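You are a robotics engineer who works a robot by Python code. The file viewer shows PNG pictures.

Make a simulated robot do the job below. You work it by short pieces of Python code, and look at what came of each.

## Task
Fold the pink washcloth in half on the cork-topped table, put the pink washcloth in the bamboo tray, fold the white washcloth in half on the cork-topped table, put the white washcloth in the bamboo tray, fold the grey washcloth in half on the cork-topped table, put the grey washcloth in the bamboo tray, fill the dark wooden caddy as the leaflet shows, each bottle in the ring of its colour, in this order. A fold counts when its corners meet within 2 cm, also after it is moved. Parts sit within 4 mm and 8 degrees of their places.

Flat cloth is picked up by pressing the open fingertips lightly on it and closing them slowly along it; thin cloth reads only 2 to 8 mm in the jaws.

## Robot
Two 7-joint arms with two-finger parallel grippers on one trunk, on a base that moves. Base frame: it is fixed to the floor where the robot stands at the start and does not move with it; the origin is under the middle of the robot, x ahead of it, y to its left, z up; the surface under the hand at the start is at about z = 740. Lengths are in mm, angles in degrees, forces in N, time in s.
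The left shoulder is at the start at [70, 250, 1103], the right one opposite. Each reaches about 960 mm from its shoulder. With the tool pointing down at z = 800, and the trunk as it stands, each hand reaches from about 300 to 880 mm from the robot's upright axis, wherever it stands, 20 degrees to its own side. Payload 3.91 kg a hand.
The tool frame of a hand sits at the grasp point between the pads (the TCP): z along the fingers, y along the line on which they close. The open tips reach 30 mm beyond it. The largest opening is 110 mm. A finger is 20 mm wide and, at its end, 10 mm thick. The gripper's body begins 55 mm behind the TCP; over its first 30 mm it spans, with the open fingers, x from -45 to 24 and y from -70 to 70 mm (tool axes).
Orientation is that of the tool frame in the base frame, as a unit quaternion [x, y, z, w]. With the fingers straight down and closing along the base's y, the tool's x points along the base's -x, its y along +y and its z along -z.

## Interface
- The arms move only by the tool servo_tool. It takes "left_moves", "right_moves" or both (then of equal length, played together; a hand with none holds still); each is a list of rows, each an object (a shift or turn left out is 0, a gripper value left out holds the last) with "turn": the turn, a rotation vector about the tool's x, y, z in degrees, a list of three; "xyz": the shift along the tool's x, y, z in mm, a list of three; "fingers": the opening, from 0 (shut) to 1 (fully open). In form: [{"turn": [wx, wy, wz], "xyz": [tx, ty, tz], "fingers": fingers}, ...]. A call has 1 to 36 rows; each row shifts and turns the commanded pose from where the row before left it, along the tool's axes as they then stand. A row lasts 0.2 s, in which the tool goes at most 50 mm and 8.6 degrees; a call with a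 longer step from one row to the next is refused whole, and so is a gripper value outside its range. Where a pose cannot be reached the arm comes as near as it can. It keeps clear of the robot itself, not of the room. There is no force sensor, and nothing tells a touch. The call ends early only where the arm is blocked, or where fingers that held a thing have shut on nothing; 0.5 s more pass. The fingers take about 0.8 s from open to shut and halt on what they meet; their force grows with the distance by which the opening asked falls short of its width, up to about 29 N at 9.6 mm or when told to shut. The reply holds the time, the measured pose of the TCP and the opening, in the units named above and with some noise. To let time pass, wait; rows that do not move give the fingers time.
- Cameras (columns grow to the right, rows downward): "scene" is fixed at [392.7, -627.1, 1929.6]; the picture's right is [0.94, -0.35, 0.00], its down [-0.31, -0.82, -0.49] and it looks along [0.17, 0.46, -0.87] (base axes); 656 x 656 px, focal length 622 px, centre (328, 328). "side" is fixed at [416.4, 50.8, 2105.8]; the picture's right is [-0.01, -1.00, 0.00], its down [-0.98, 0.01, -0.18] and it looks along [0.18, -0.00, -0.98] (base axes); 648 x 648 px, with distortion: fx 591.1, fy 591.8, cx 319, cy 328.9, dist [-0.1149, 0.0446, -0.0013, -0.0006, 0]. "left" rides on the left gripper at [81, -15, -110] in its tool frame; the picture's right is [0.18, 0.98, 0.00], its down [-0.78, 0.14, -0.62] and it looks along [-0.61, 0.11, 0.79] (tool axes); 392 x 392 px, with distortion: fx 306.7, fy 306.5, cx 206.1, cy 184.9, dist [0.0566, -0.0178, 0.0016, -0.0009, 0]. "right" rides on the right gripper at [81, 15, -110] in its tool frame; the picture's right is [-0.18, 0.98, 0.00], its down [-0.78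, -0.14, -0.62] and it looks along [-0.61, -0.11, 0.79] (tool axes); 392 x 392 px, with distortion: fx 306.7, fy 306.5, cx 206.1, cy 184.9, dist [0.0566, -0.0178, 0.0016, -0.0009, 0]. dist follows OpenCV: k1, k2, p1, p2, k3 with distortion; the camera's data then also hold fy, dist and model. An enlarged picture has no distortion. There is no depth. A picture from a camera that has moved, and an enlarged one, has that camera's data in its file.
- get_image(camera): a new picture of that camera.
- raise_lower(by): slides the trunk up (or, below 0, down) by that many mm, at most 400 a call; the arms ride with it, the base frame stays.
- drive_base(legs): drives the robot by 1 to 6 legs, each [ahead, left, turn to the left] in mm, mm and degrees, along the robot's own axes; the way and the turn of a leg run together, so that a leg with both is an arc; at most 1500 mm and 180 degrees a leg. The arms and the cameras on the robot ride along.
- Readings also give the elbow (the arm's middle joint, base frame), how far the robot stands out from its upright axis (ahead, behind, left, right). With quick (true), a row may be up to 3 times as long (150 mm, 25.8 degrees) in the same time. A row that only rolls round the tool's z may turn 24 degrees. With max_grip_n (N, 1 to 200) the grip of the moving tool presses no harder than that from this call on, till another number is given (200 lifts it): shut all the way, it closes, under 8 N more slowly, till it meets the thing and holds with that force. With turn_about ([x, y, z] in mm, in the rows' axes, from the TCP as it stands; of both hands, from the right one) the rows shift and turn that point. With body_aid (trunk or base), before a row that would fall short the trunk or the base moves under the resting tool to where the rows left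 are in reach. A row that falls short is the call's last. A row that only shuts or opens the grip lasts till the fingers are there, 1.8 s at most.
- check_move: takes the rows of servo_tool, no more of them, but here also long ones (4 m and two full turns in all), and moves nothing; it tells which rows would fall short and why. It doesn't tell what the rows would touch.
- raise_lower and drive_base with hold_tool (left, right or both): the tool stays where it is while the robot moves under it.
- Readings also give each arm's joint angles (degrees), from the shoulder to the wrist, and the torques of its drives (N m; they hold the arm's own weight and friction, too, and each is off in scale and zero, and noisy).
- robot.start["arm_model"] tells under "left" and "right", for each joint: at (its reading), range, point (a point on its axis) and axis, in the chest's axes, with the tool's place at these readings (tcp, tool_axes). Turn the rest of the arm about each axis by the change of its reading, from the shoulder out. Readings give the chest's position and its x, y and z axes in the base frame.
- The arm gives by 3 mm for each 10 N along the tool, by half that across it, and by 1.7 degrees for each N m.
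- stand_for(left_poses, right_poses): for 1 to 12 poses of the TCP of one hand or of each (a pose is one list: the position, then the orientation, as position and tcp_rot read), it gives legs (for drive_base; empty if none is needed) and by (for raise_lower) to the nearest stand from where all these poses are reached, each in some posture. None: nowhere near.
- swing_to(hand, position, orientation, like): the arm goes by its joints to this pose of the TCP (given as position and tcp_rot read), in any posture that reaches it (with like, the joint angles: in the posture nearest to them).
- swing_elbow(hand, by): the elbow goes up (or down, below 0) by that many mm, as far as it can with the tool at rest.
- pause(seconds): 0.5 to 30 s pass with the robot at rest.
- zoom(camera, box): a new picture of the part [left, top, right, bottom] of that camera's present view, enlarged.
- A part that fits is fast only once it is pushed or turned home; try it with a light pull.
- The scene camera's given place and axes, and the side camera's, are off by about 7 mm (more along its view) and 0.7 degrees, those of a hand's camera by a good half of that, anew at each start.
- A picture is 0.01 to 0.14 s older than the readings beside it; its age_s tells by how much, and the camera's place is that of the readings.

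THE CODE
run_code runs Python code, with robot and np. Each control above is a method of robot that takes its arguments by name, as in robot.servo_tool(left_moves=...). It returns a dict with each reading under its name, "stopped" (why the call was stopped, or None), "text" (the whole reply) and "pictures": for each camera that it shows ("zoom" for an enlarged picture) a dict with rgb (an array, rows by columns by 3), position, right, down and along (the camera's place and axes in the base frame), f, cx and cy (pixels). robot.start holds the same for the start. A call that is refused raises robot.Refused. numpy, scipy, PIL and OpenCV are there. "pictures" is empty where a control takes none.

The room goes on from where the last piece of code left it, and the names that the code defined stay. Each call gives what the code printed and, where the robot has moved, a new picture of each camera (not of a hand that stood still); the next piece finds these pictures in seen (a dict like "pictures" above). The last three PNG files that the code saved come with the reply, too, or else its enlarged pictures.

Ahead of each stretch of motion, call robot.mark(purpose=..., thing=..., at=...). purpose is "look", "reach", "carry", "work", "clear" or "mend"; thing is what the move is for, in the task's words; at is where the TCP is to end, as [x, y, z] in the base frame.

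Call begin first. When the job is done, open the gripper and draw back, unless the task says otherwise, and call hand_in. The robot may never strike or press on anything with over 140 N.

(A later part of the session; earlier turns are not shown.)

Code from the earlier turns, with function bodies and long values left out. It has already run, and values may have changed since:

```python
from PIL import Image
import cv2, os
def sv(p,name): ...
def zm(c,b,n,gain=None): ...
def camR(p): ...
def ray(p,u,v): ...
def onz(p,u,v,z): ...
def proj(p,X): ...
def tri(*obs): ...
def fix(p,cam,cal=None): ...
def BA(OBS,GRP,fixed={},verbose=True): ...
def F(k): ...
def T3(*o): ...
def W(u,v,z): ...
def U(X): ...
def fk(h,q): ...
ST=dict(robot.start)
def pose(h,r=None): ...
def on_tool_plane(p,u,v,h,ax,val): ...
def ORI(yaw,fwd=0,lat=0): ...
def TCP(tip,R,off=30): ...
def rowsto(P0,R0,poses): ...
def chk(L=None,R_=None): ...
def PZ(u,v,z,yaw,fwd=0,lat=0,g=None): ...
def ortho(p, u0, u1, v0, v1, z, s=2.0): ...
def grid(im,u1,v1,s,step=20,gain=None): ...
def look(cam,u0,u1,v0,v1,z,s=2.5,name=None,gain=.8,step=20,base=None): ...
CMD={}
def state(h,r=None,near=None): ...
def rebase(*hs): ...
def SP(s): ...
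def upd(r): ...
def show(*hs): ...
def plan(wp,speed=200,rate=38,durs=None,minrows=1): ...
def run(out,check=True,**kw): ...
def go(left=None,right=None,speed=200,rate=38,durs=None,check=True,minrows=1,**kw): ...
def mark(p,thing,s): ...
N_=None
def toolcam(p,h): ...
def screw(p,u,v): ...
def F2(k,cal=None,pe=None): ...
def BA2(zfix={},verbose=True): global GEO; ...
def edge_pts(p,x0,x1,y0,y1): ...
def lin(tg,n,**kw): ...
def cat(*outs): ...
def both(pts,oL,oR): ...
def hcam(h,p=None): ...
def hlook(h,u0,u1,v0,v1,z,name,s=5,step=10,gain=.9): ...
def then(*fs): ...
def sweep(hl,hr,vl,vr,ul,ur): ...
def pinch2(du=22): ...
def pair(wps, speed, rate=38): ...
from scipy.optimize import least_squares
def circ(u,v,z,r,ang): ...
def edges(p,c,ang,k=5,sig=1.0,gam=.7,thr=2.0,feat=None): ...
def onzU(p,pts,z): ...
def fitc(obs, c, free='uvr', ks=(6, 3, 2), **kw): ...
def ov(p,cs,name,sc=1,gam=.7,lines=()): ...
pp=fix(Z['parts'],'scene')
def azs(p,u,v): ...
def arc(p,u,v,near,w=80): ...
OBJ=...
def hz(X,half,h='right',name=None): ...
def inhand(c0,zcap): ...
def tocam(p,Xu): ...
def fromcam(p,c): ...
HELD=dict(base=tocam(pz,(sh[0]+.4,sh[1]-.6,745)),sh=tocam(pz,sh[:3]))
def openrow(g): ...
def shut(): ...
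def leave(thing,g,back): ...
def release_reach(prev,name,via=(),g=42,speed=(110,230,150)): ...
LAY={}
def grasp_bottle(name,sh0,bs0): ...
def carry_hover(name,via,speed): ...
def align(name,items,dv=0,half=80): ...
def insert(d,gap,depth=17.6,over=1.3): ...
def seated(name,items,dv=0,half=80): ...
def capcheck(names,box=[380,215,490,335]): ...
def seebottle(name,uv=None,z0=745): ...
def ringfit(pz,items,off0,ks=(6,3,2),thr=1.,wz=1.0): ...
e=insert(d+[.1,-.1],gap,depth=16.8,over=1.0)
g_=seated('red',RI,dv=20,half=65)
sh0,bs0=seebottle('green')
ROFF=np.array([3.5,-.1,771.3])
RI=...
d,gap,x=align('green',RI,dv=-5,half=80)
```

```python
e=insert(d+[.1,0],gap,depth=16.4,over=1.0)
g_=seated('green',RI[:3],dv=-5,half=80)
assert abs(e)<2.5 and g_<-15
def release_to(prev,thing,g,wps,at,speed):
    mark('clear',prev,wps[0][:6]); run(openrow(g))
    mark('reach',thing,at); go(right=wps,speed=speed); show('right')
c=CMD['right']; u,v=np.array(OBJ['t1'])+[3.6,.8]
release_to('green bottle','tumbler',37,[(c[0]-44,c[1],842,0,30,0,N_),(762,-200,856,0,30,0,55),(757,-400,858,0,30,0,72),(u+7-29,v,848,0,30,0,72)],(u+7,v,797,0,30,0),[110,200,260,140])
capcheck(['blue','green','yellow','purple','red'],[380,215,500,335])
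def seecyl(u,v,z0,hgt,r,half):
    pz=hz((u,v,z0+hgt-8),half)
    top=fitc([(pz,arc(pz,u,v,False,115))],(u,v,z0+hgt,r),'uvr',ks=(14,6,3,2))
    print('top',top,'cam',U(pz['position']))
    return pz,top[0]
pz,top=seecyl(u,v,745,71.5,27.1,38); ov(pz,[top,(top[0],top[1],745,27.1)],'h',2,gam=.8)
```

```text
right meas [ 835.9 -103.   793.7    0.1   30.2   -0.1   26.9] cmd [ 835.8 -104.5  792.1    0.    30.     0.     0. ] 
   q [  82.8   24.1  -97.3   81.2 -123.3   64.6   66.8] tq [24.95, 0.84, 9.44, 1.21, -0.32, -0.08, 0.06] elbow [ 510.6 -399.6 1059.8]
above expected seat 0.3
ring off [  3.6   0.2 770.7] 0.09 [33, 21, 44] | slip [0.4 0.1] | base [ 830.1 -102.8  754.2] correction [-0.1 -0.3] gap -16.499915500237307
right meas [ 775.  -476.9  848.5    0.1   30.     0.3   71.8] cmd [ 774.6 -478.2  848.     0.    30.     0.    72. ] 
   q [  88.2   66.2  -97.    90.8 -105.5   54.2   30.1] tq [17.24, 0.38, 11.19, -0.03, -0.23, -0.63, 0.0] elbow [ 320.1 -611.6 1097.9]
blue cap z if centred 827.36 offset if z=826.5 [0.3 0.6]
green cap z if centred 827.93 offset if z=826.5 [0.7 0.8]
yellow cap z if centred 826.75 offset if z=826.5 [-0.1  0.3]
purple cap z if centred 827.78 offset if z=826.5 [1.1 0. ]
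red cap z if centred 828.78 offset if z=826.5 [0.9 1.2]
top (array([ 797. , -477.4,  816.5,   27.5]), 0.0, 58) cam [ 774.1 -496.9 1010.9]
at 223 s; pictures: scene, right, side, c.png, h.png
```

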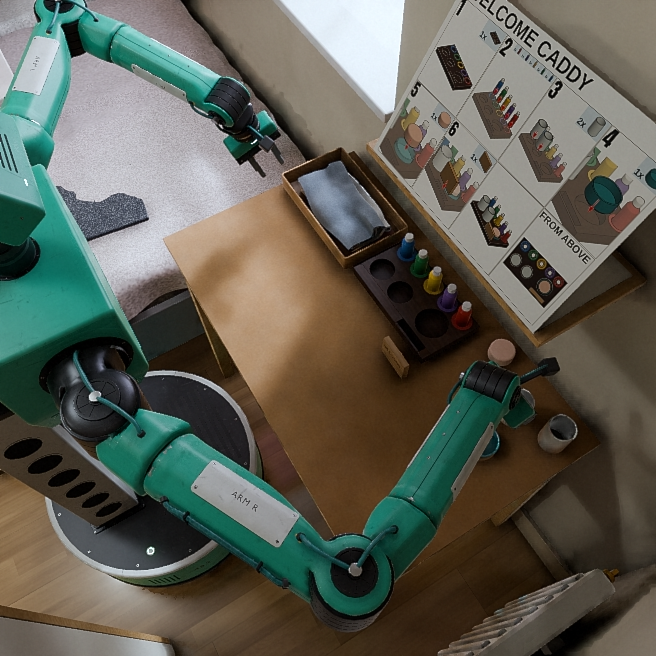

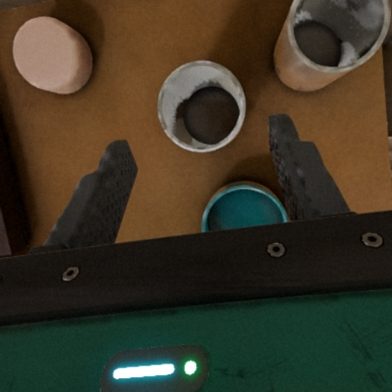

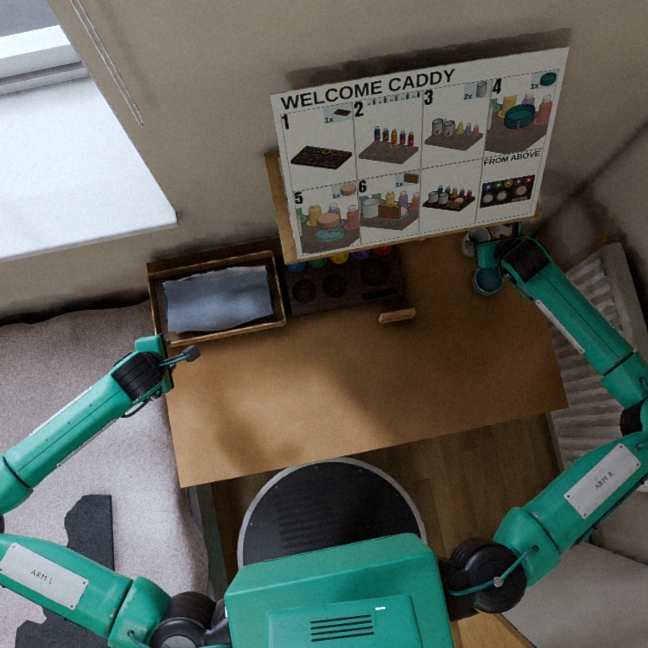

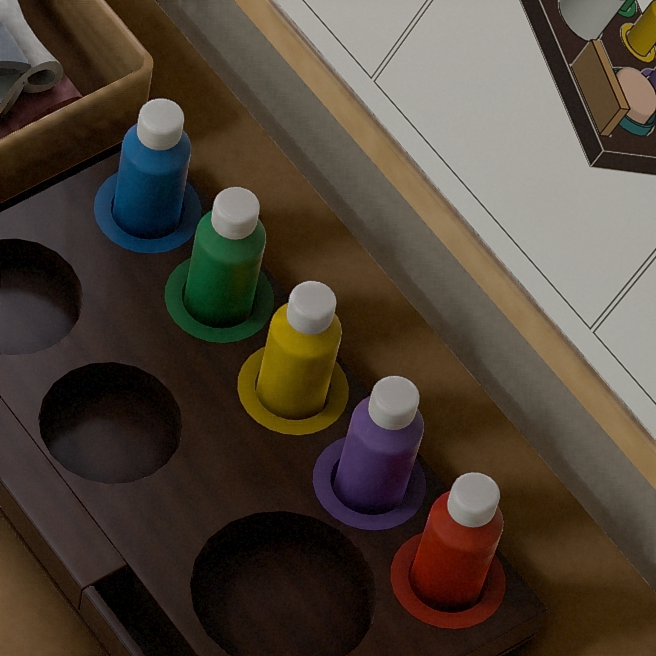

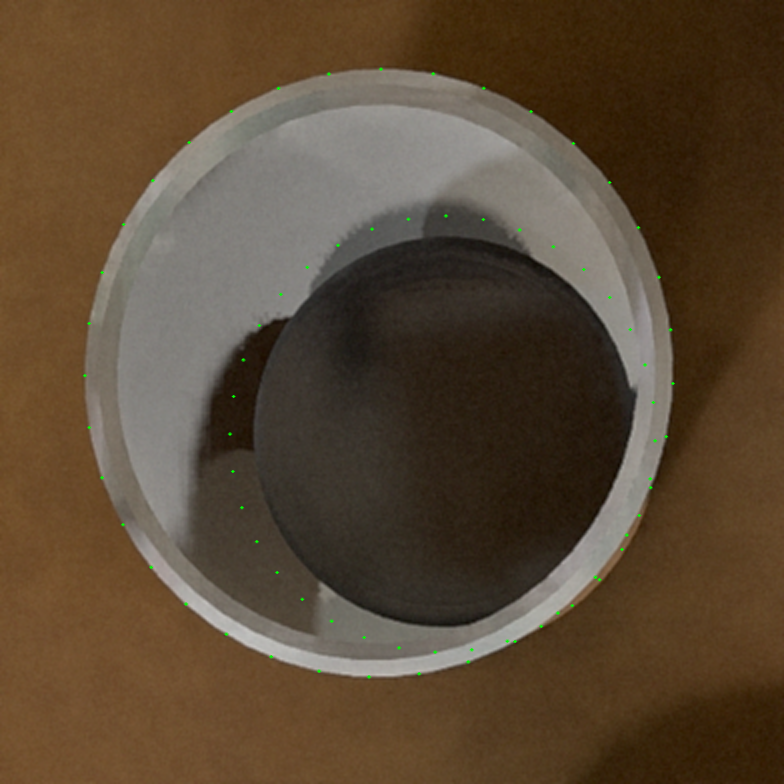

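```python
def tumb(u,v,zr,arcs=None):
    pz=hz((u,v,zr-5),37)
    top=fitc([(pz,arc(pz,u,v,False,115) if arcs is None else arcs)],(u,v,zr,27.1),'uvz',ks=(10,5,3,2))
    t=top[0]; fl=fitc([(pz,arc(pz,u,v,False,110))],(t[0]+.3,t[1]-.5,t[2]-67,23.9),'uvr',ks=(8,4,2))
    print('top',top,'floor',fl,'cam',U(pz['position']))
    ov(pz,[t,fl[0]],'h',2,gam=.8); return pz,t,fl[0]
def grasp_tumbler(u,v):
    pz,t,fl=tumb(u,v,819)
    mark('reach','tumbler',(t[0]+7,t[1],t[2]-20,0,30,0))
    run(then(lambda:plan({'right':[(t[0]+7.0,t[1]-.9,t[2]-20.5,0,30,0,N_)]},speed=90),shut),max_grip_n=14)
    show('right')
    pz,t2,fl2=tumb(t[0],t[1],t[2],np.r_[-55:56:3.,125:236:3.])
    dd=(fl2[:2]-t2[:2])*71.5/67; base=np.r_[t2[:2]+dd,t2[2]-71.5]
    HELD.update(base=tocam(pz,base),sh=tocam(pz,t2[:3]),r=27.1); HELD['rel']=base-state('right')[:3]
    print('lean before',fl[:2]-t[:2],'now',fl2[:2]-t2[:2],'rel',HELD['rel'])
grasp_tumbler(797,-477.4)
```

```text
top (array([ 796.7, -477.6,  819.1,   27.1]), 0.01, 58) floor (array([ 796.7, -478.2,  752.1,   23.6]), 0.01, 55) cam [ 774.1 -496.9 1010.9]
right meas [ 804.  -477.2  798.8    0.1   30.     0.3   52.7] cmd [ 803.7 -478.5  798.6    0.    30.     0.     0. ] 
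   q [  83.3   61.1  -97.3   83.  -106.    49.    28.7] tq [20.15, 2.33, 10.78, 0.59, -0.25, -0.55, 0.1] elbow [ 348.8 -594.5 1079.1]
top (array([ 796.6, -476.9,  819.7,   27.1]), 0.0, 74) floor (array([ 797. , -477.5,  752.7,   23.5]), 0.06, 54) cam [ 803.  -497.   961.6]
lean before [-0.  -0.6] now [ 0.4 -0.6] rel [ -6.9  -0.4 -50.6]
at 226 s; pictures: scene, right, side, h.png
```

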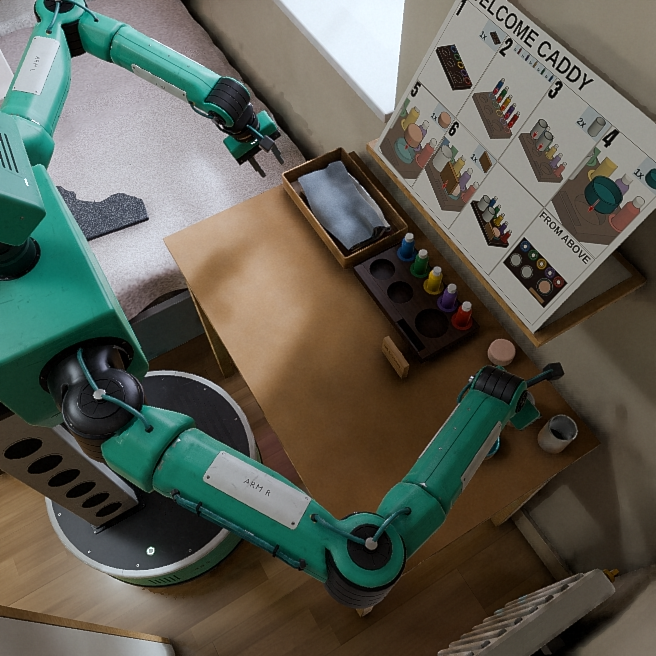

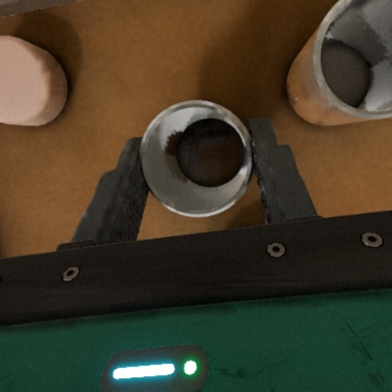

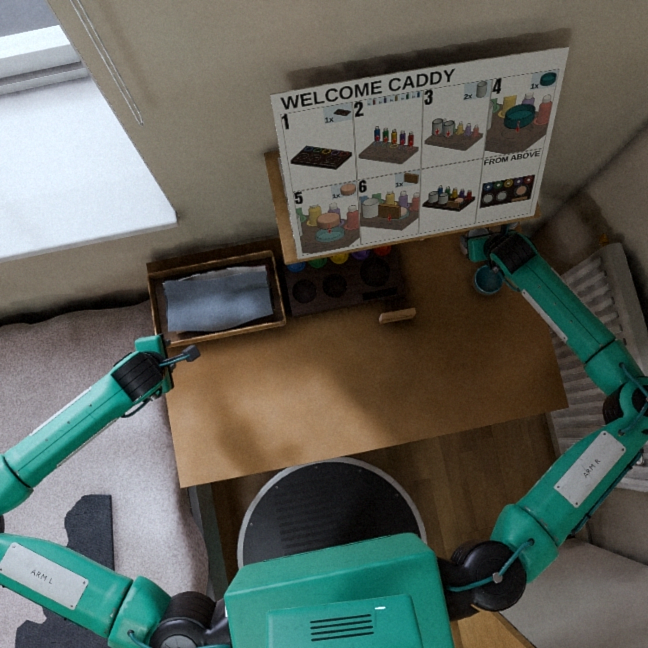

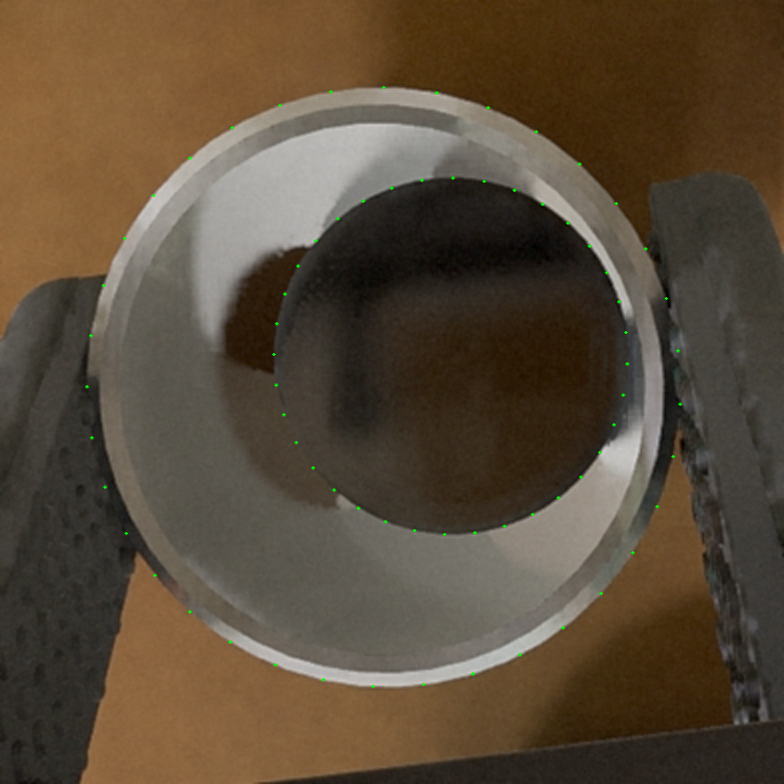

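```python
def carry_to(name,thing,via,speed,gap=9):
    t=LAY[name][:2]+ROFF[:2]-HELD['rel'][:2]+[0,-.9]; zh=ROFF[2]+gap-HELD['rel'][2]
    mark('carry',thing,(t[0],t[1],zh-gap-17,0,30,0))
    go(right=[tuple(w)+(N_,)*4 for w in via]+[(t[0],t[1],zh,N_,N_,N_,N_)],speed=speed); show('right')
def align2(name,items,ctr,half,arcs=np.r_[-55:56:3.,125:236:3.]):
    c=LAY[name]; pz=hz((ctr[0],ctr[1],771),half)
    x,e,n=ringfit(pz,items,ROFF)
    s=fromcam(pz,HELD['sh']); shn=fitc([(pz,arcs)],(*s,HELD['r']),'uv',ks=(3,2))
    b=fromcam(pz,HELD['base']); d=c[:2]+x[:2]-b[:2]
    print('ring off',x,e,n,'| slip',shn[0][:2]-s[:2],'| base',b,'correction',d,'gap',b[2]-x[2])
    ov(pz,[(LAY[n_][0]+x[0],LAY[n_][1]+x[1],x[2],r) for n_,r,a in items]+[shn[0]],'h',2,gam=.7)
    return d,b[2]-x[2],x
ROFF=np.array([3.7,0.,770.5])
carry_to('h1','tumbler',[(800,-465,828),(768,-340,842),(763,-150,842)],[90,190,230,150])
RI=[('blue',22.5,np.r_[110:250:3.]),('green',22.5,np.r_[100:250:3.]),('h2',28.9,np.r_[-130:50:3.])]
d,gap,x=align2('h1',RI,(785,-90),88)
zm('scene',[355,235,425,305],'c',0.6)
```

```text
right meas [764.5 -58.8 830.8   0.1  30.2  -0.1  52.7] cmd [764.5 -59.1 830.1   0.   30.    0.    0. ] 
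   q [  86.2   24.1  -97.3   95.1 -124.3   73.2   77.9] tq [24.01, -0.11, 11.37, 0.62, -0.61, -0.27, 0.16] elbow [ 513.6 -399.3 1080.1]
ring off [  3.9  -0.9 770.2] 0.11 [47, 50, 58] | slip [0.1 0. ] | base [757.7 -59.2 779.9] correction [ 0.  -0.3] gap 9.705345058629291
at 230 s; pictures: scene, right, side, h.png, c.png
```

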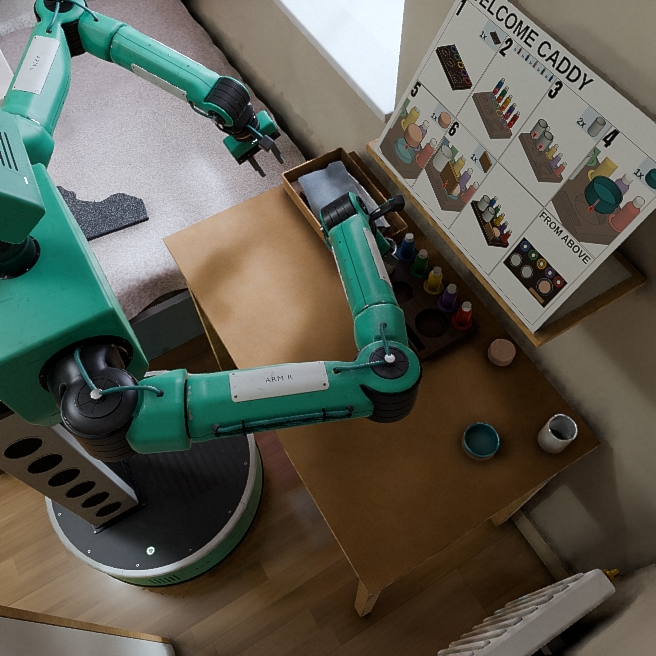

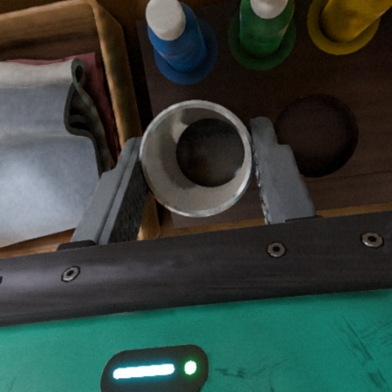

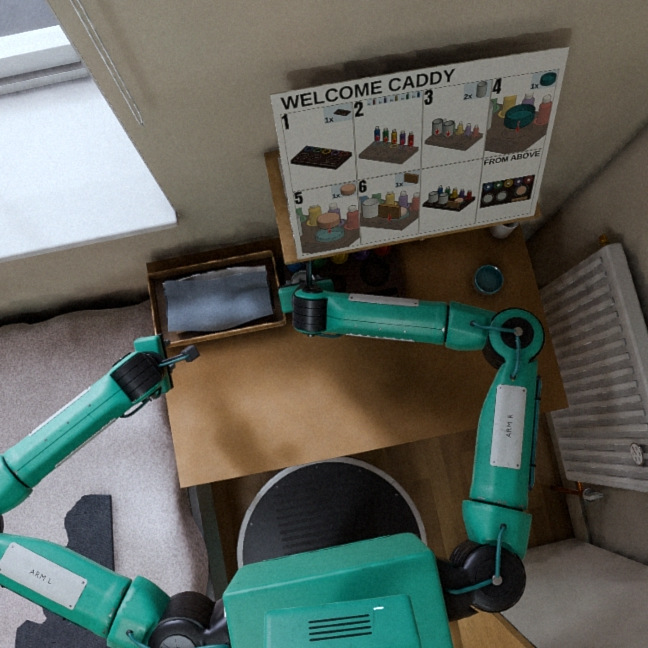

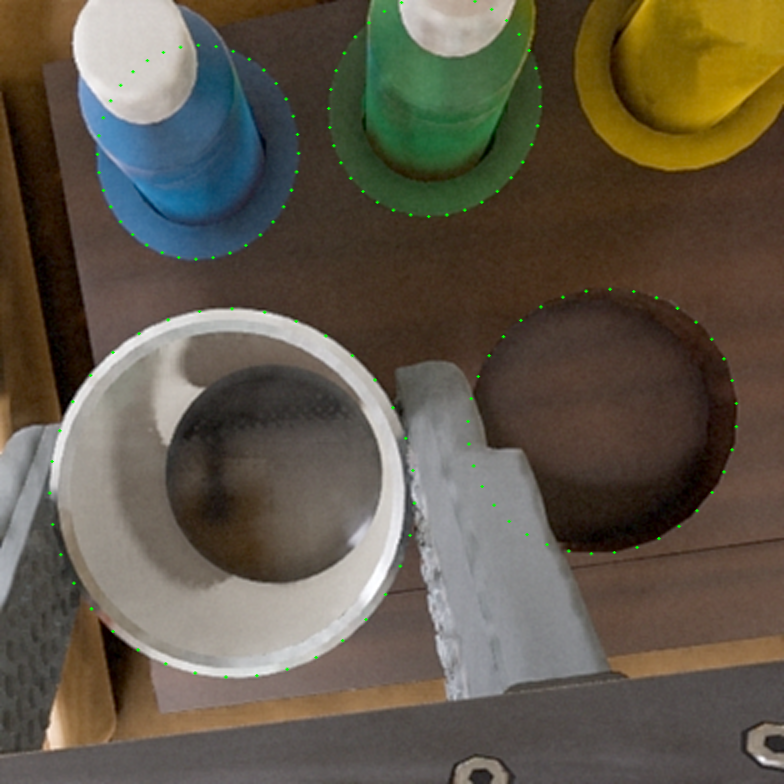

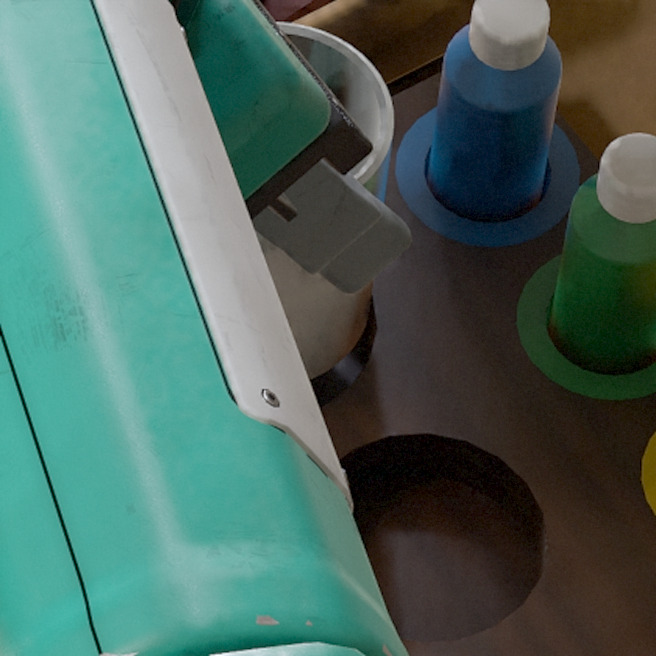

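```python
e=insert(d+[.1,0],gap,depth=16.8,over=1.0)
d2,g_,x=align2('h1',RI,(785,-90),85)
assert abs(e)<2.5 and g_<-14.5
c=CMD['right']; u,v=np.array(OBJ['t2'])+[3.7,1.3]
release_to('tumbler','tumbler',64,[(c[0]-18,c[1],848,0,30,0,N_),(750,-190,859,0,30,0,68),(770,-460,859,0,30,0,72),(u+7-29,v,851,0,30,0,72)],(u+7,v,799,0,30,0),[100,210,270,150])
zm('scene',[355,225,455,325],'c',0.6)
pz,t,fl=tumb(u,v,819)
```

```text
right meas [765.  -59.1 806.6   0.1  30.4  -0.1  52.7] cmd [764.6 -59.3 802.6   0.   30.    0.    0. ] 
   q [  84.1   23.8  -98.1   94.1 -126.7   71.7   78.6] tq [19.96, -1.41, 8.11, 1.51, 0.3, -0.1, 0.07] elbow [ 513.3 -397.1 1066. ]
above expected seat 2.4
ring off [  4.1  -0.4 770.5] 0.11 [47, 50, 56] | slip [0.1 0. ] | base [758.3 -59.5 756. ] correction [-0.4  0.5] gap -14.480816225428043
Traceback (most recent call last):
  File "code128", line 3, in <module>
    assert abs(e)<2.5 and g_<-14.5
           ^^^^^^^^^^^^^^^^^^^^^^^
AssertionError
at 231 s; pictures: scene, right, side, h.png
```

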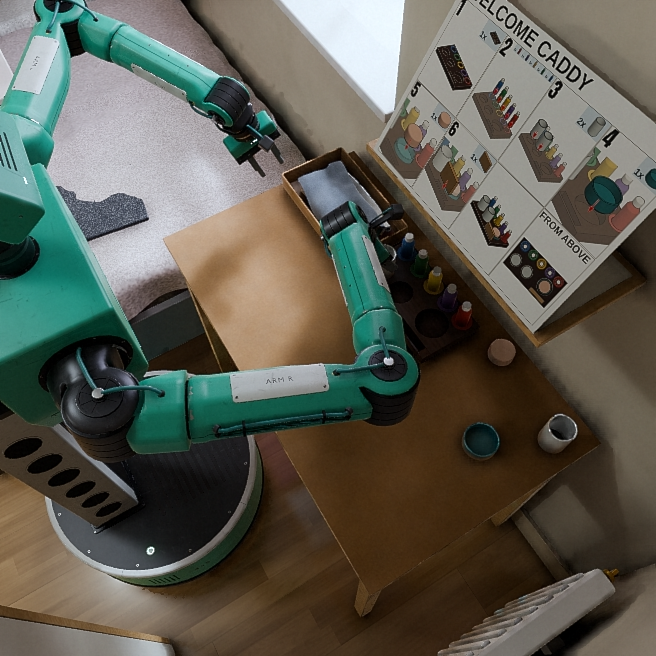

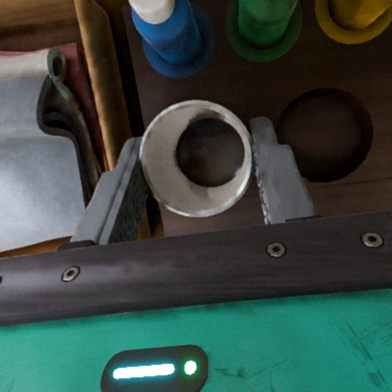

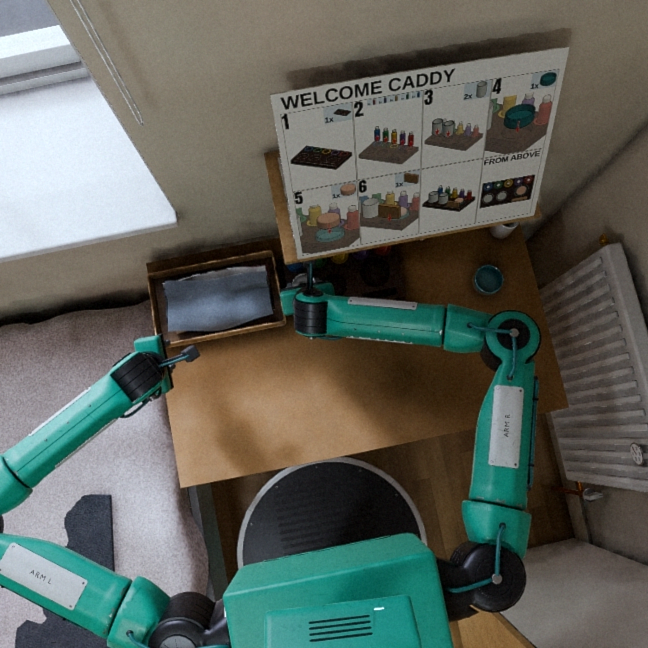

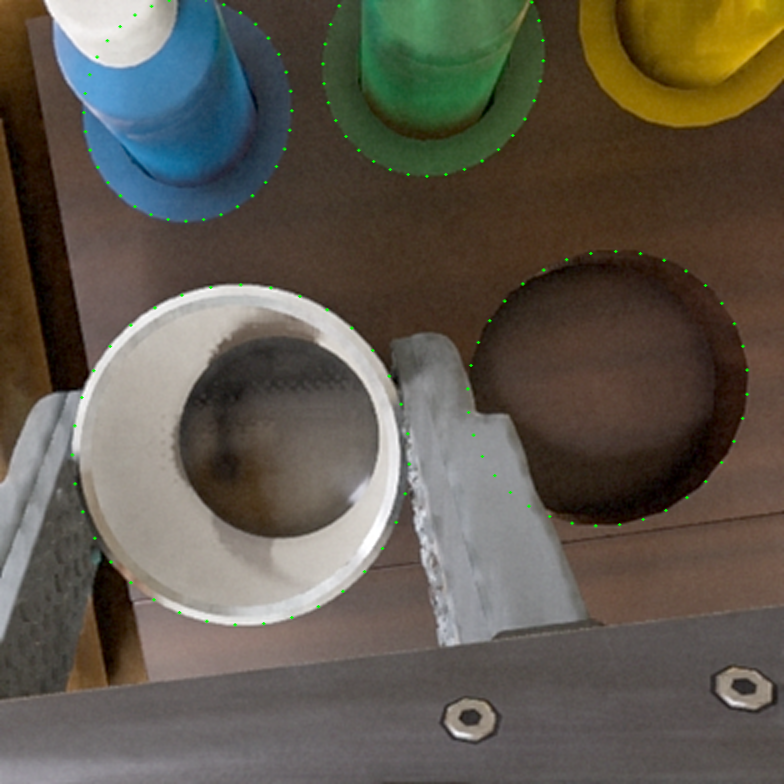

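```python
c=CMD['right']; u,v=np.array(OBJ['t2'])+[3.7,1.3]
release_to('tumbler','tumbler',64,[(c[0]-18,c[1],848,0,30,0,N_),(750,-190,859,0,30,0,68),(770,-460,859,0,30,0,72),(u+7-29,v,851,0,30,0,72)],(u+7,v,799,0,30,0),[100,210,270,150])
pc=fix(zm('scene',[355,225,455,325],'c',0.6),'scene'); c=LAY['h1']; a=arc(pc,c[0],c[1],False,85)
print('rim z if centred',fitc([(pc,a)],(c[0],c[1],820,27.1),'z'),fitc([(pc,a)],(c[0],c[1],820.3,27.1),'uv'))
pz,t,fl=tumb(u,v,819)
```

```text
right meas [ 807.  -559.7  851.1   -0.2   30.     0.1   72.7] cmd [ 807.5 -560.5  851.     0.    30.     0.    72. ] 
   q [ 86.6  64.7 -94.6  75.4 -96.   52.4  13.4] tq [19.46, 1.88, 10.95, -0.34, -0.01, -0.44, 0.02] elbow [ 329.  -607.3 1094.9]
rim z if centred (array([753.9, -58.5, 821.4,  27.1]), 0.21, 43) (array([754.7, -58.1, 820.3,  27.1]), 0.02, 43)
top (array([ 829.1, -560. ,  819.3,   27.1]), 0.0, 58) floor (array([ 829. , -560.5,  752.3,   23.6]), 0.03, 48) cam [ 805.8 -579.7 1013.6]
at 237 s; pictures: scene, right, side, c.png, h.png
```

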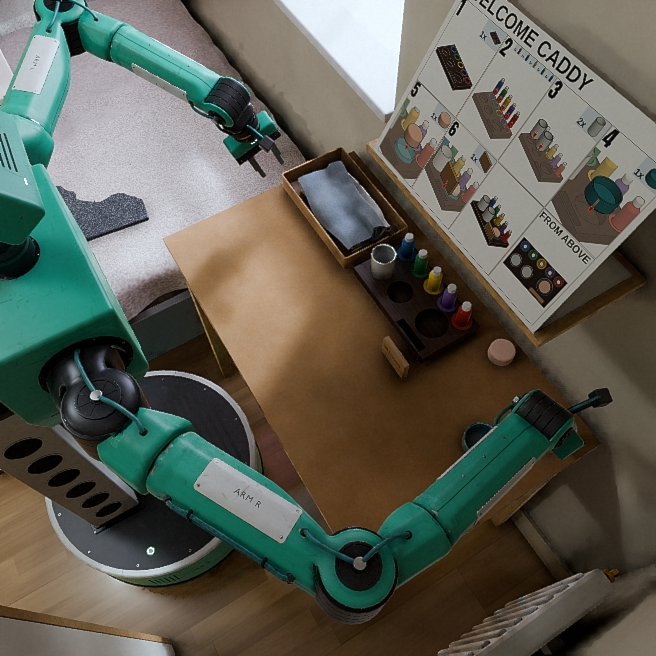

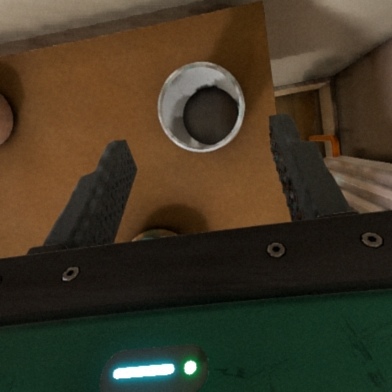

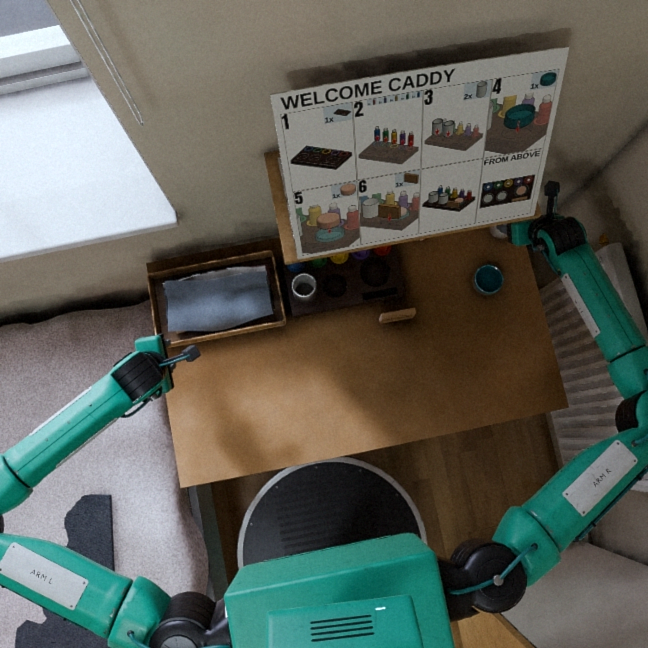

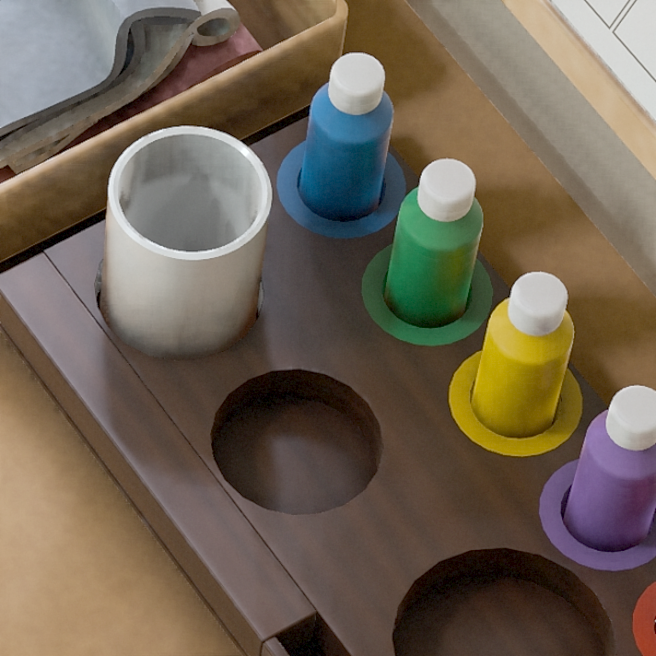

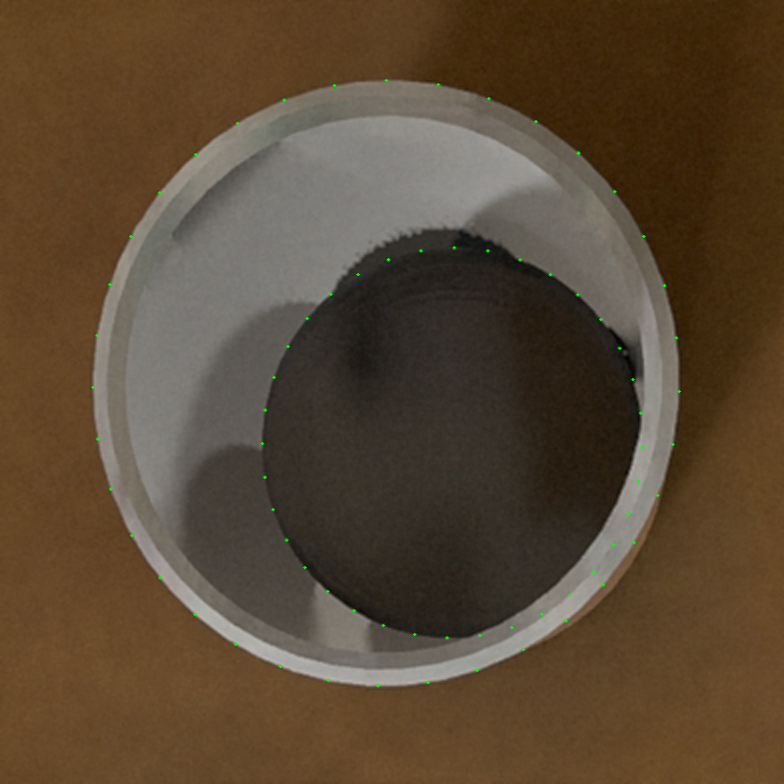

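```python
grasp_tumbler(829,-560)
assert 51<ST['right_opening']<55
ROFF=np.array([3.9,-.4,770.5])
carry_to('h2','tumbler',[(828,-545,828),(775,-400,842),(764,-220,842)],[90,200,230,140])
RI=[('yellow',22.5,np.r_[110:250:3.]),('green',22.5,np.r_[110:240:3.]),('purple',22.5,np.r_[100:200:3.]),('h3',36.3,np.r_[20:170:3.])]
d,gap,x=align2('h2',RI,(785,-165),95)
```

```text
top (array([ 829.1, -559.9,  819.4,   27.1]), 0.0, 58) floor (array([ 829. , -560.5,  752.4,   23.6]), 0.02, 49) cam [ 805.8 -579.7 1013.6]
right meas [ 835.8 -560.5  799.1   -0.    29.9   -0.2   52.9] cmd [ 836.1 -560.8  798.9    0.    30.     0.     0. ] 
   q [ 81.5  58.9 -94.5  66.5 -94.6  47.7  10. ] tq [21.57, 3.2, 10.17, 0.33, -0.09, -0.55, 0.0] elbow [ 361.8 -586.  1073. ]
top (array([ 828.8, -560.1,  819.6,   27.1]), 0.0, 74) floor (array([ 829.1, -560.4,  752.6,   23.5]), 0.02, 54) cam [ 835.  -579.5  961.9]
lean before [-0.1 -0.5] now [ 0.2 -0.4] rel [ -6.7   0.1 -51. ]
right meas [ 764.5 -131.   831.4    0.    30.    -0.1   52.9] cmd [ 764.6 -132.1  830.5    0.    30.     0.     0. ] 
   q [  86.8   33.4  -97.9   99.4 -123.6   70.4   73.7] tq [23.06, 0.63, 10.47, 0.85, -0.52, -0.31, 0.05] elbow [ 485.  -458.3 1083.9]
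ring off [  3.8  -0.8 770.5] 0.12 [47, 44, 34, 48] | slip [0.1 0. ] | base [ 757.5 -131.3  780.2] correction [ 0.3 -0.2] gap 9.682421911976917
at 243 s; pictures: scene, right, side, h.png
```

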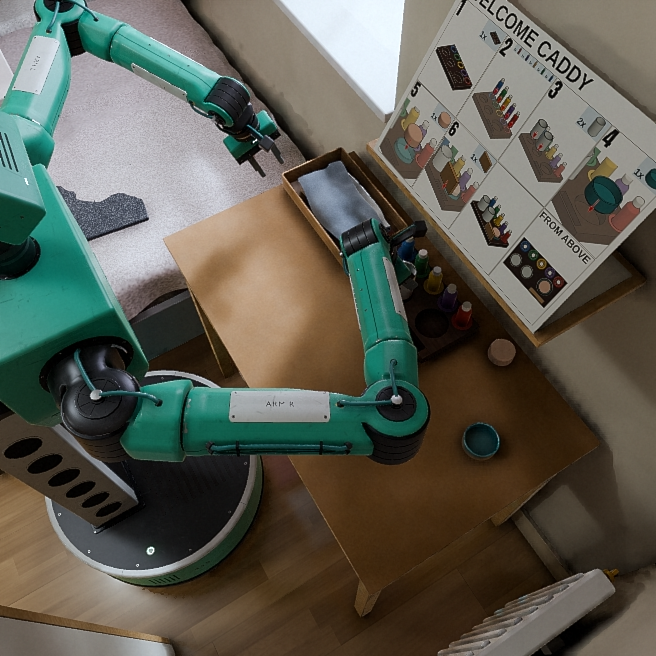

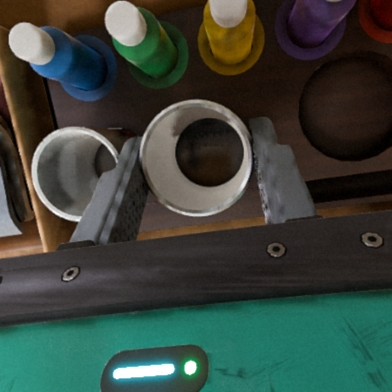

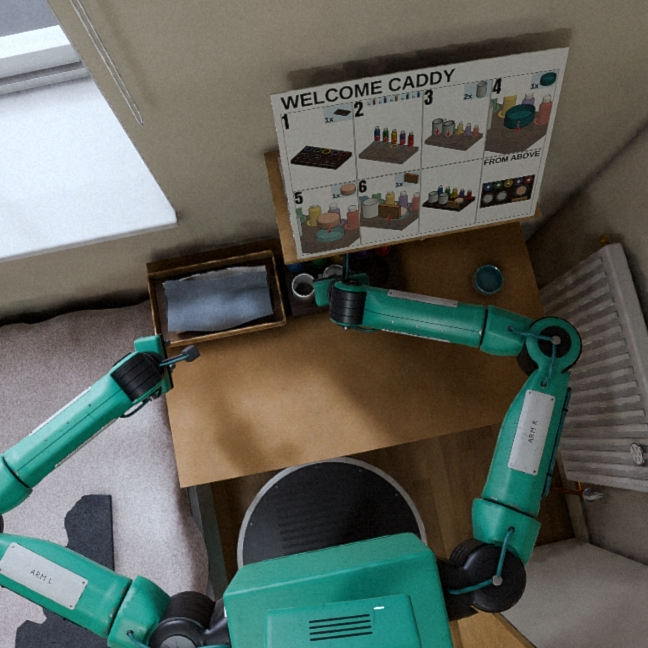

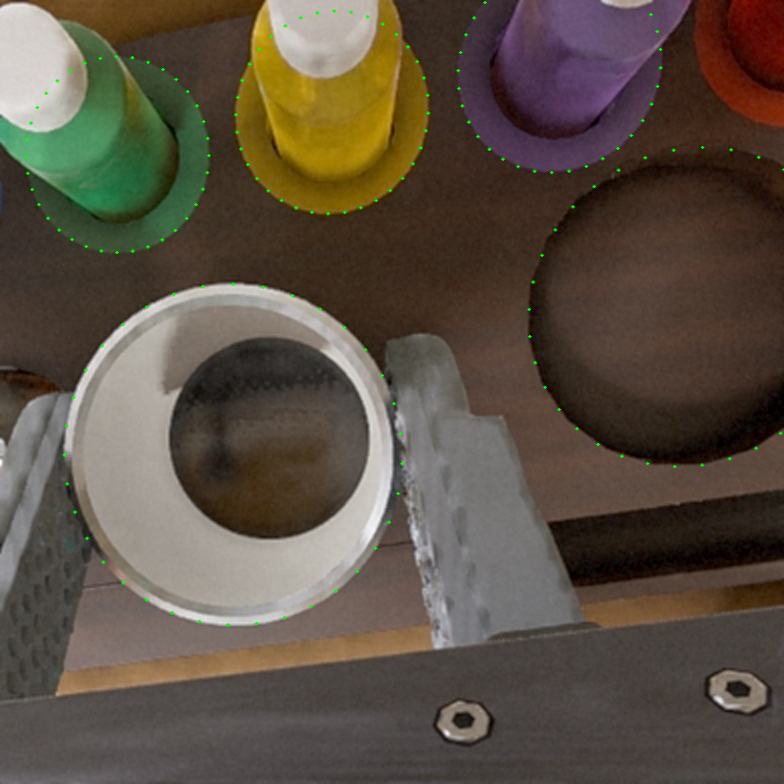

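```python
e=insert(d+[0,0],gap,depth=14.7,over=1.0)
d2,g_,x=align2('h2',RI,(785,-165),92)
assert abs(e)<2.5 and g_<-13
c=CMD['right']; u,v=np.array(OBJ['dish'])+[3.7,1.2]
release_to('tumbler','teal dish',59,[(c[0]-18,c[1],848,0,30,0,N_),(735,-260,854,0,24,0,70),(706,-445,838,0,13,0,86),(u-5,v,812,0,10,0,88)],(u+3,v,765,0,10,0),[100,200,230,120])
pc=fix(zm('scene',[355,225,455,325],'c',0.6),'scene'); c=LAY['h2']; a=arc(pc,c[0],c[1],False,85)
print('rim z if centred',fitc([(pc,a)],(c[0],c[1],820,27.1),'z'),fitc([(pc,a)],(c[0],c[1],820.3,27.1),'uv'))
pz=hz((u,v,760),48); ov(pz,[(u,v,771,34.6),(u,v,746,34.6)],'h',2,gam=.8)
```

```text
right meas [ 764.4 -131.6  807.1    0.1   30.2   -0.1   52.9] cmd [ 764.9 -132.3  805.1    0.    30.     0.     0. ] 
   q [  84.6   33.1  -98.6   98.6 -126.    69.    74.4] tq [21.41, 0.34, 9.48, 0.73, -0.41, -0.25, 0.16] elbow [ 485.5 -456.1 1071. ]
above expected seat 0.0
ring off [  4.1  -0.1 769.9] 0.11 [47, 44, 34, 47] | slip [0.1 0. ] | base [ 757.7 -131.8  756. ] correction [0.4 1. ] gap -13.891826000002766
right meas [ 697.6 -492.   812.7    0.     9.9    0.2   86.9] cmd [ 698.8 -492.6  812.     0.    10.     0.    88. ] 
   q [ 88.5  67.3 -98.9  90.2 -94.6  70.2  23.7] tq [17.54, 1.18, 10.12, -0.05, -0.09, -0.16, 0.13] elbow [ 312.3 -615.3 1099. ]
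rim z if centred (array([ 754. , -130.7,  820.1,   27.1]), 0.09, 43) (array([ 753.8, -130.7,  820.3,   27.1]), 0.01, 43)
at 249 s; pictures: scene, right, side, c.png, h.png
```

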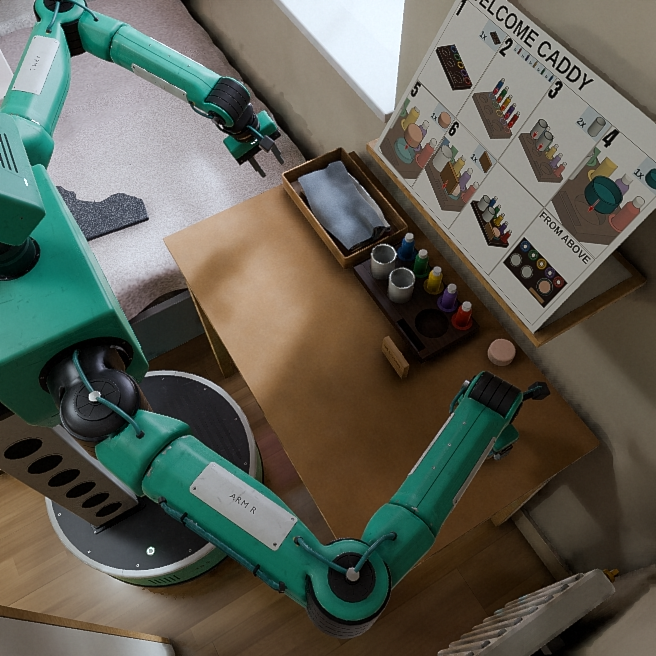

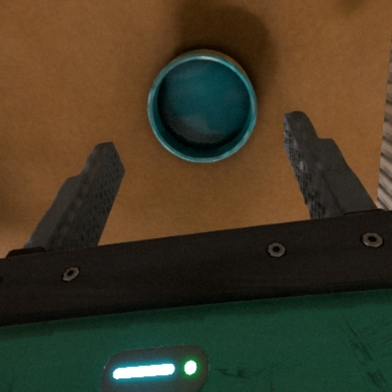

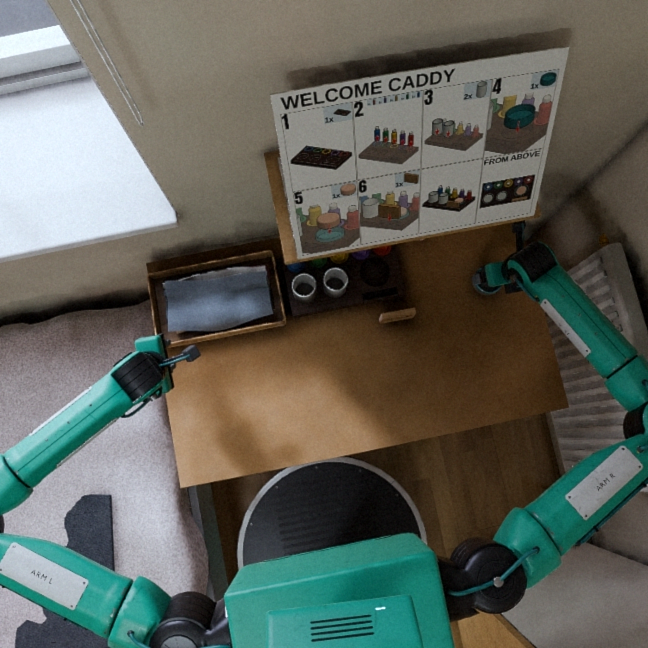

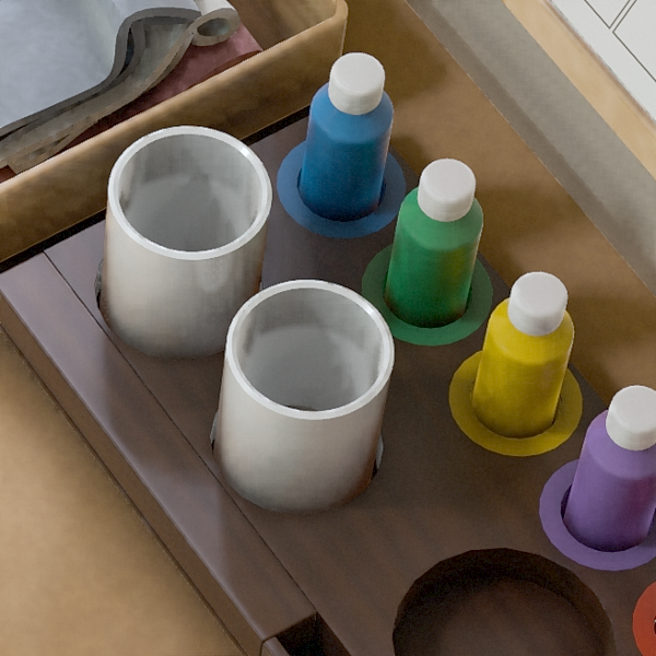

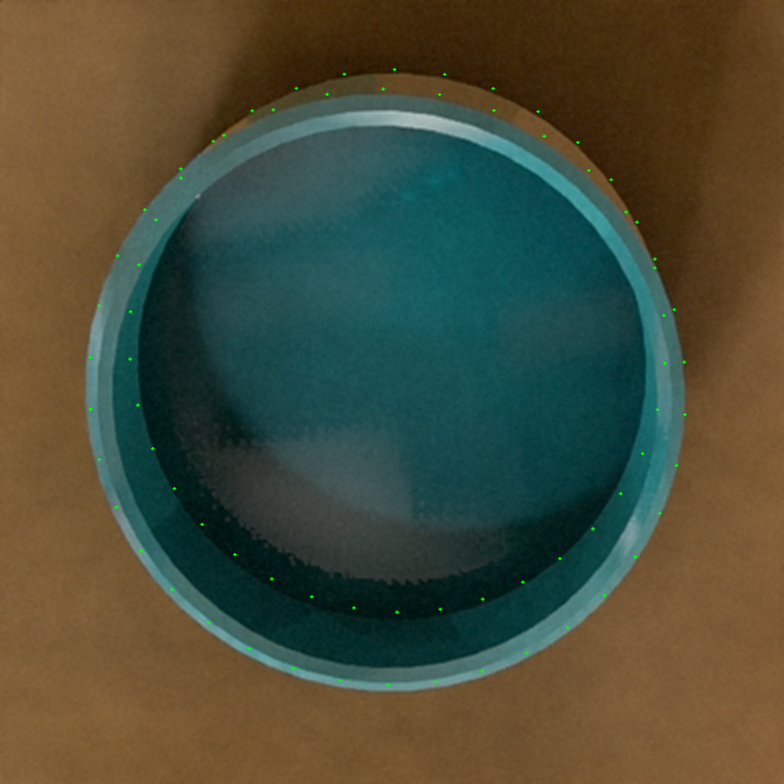

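```python
print('scene rim',fitc([(pp,arc(pp,700,-494,False,85))],(700.1,-493.8,766.5,34.6),'z',ks=(3,2)))
print('scene inner rim',fitc([(pp,arc(pp,700,-494,True,70))],(700.1,-493.8,767,31.3),'r',ks=(2,1.5)))
for z in (744,746,748): print('scene floor',fitc([(pp,arc(pp,700,-494,False,50))],(700.1,-493.8,z,31.3),'z',ks=(3,2),thr=.5))
top=fitc([(pz,arc(pz,u,v,False,115))],(u-.6,v,771,34.6),'uvz',ks=(6,3,2)); t=top[0]; print('top',top)
bs=fitc([(pz,arc(pz,u,v,True,38))],(t[0]+.1,t[1]-.2,746,34.6),'z',ks=(4,2)); print('base',bs)
ii=fitc([(pz,arc(pz,u,v,True,60))],(t[0],t[1],t[2],31.3),'r',ks=(2,1.5)); print('inner',ii)
fl=fitc([(pz,np.r_[80:110:3.,250:285:3.,150:200:3.])],(t[0],t[1],751,ii[0][3]),'z',ks=(5,3),thr=.5); print('floor',fl)
ov(pz,[t,bs[0],ii[0],fl[0]],'h',2,gam=.8)
# fingertip corners as the camera sees them
ph=hcam('right'); P,R=pose('right'); g=ST['right_opening']/2
im=cv2.resize(np.asarray(ph['rgb']),None,fx=4,fy=4,interpolation=cv2.INTER_CUBIC); im=(255*(im/255.)**.6).astype('uint8')
for sx in(-10,10):
    for sy in(-g,g):
        q=(proj(ph,P+R.apply([sx,sy,30]))+.5)*4-.5; cv2.circle(im,(int(q[0]),int(q[1])),3,(255,0,0),-1)
Image.fromarray(im[380:860,280:1380]).save('f.png')
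```

```text
scene rim (array([ 700.1, -493.8,  765.1,   34.6]), 0.1, 29)
scene inner rim (array([ 700.1, -493.8,  767. ,   32.1]), 0.16, 34)
scene floor (array([ 700.1, -493.8,  742.8,   31.3]), 0.29, 16)
scene floor (array([ 700.1, -493.8,  743. ,   31.3]), 0.29, 17)
scene floor (array([ 700.1, -493.8,  749.9,   31.3]), 0.01, 23)
top (array([ 703.5, -492.4,  772.2,   34.6]), 0.01, 58)
base (array([ 703.6, -492.6,  749.9,   34.6]), 0.05, 20)
inner (array([ 703.5, -492.4,  772.2,   31.4]), 0.04, 29)
floor (array([ 703.5, -492.4,  755.7,   31.4]), 0.17, 17)
at 249 s; pictures: h.png, f.png
```

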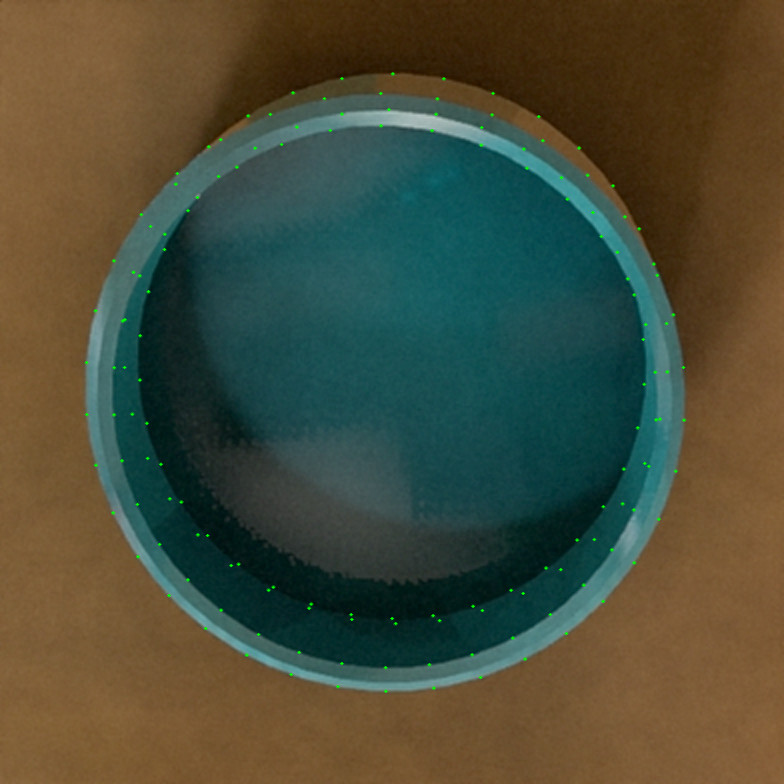

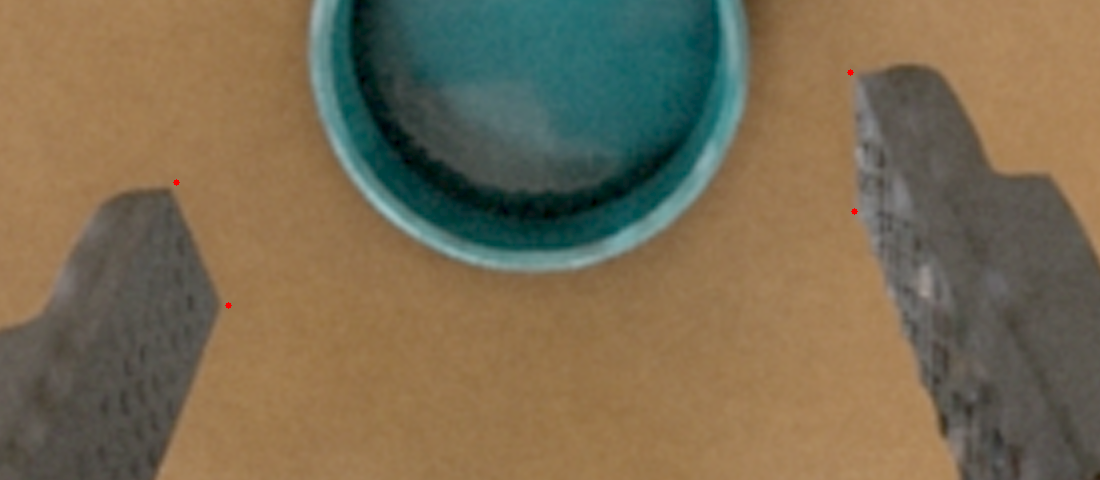

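```python
mark('reach','teal dish',(705.5,-492.4,765.5,0,10,0))
run(then(lambda:plan({'right':[(706.3,-493.0,765.2,0,10,0,N_)]},speed=80),shut),max_grip_n=14)
show('right')
pz=hz((703.5,-492,768),44)
top=fitc([(pz,np.r_[115:250:3.])],(703.5,-492.2,772.2,34.6),'uvz',ks=(8,4,2)); t=top[0]; print('top',top)
bs=fitc([(pz,arc(pz,t[0],t[1],True,38))],(t[0]+.1,t[1]-.2,t[2]-22.3,34.6),'z',ks=(4,2)); print('base',bs)
base=np.r_[t[0]+.1,t[1]-.2,t[2]-24.0]
HELD.update(base=tocam(pz,base),sh=tocam(pz,t[:3]),r=34.6); HELD['rel']=base-state('right')[:3]; print(HELD['rel'])
ov(pz,[t,bs[0]],'h',2,gam=.8)
```

```text
right meas [ 705.6 -491.7  766.3    0.1   10.     0.2   68.3] cmd [ 706.3 -493.   765.2    0.    10.     0.     0. ] 
   q [ 83.9  65.1 -99.6  87.  -95.9  65.2  23.5] tq [18.21, 2.79, 10.39, 0.47, -0.09, -0.07, 0.13] elbow [ 325.9 -608.5 1082.9]
top (array([ 703.6, -491.6,  771.9,   34.6]), 0.03, 45)
base (array([ 703.7, -491.8,  748.9,   34.6]), 0.05, 20)
[ -1.8  -0.  -18.3]
at 252 s; pictures: scene, right, side, h.png
```

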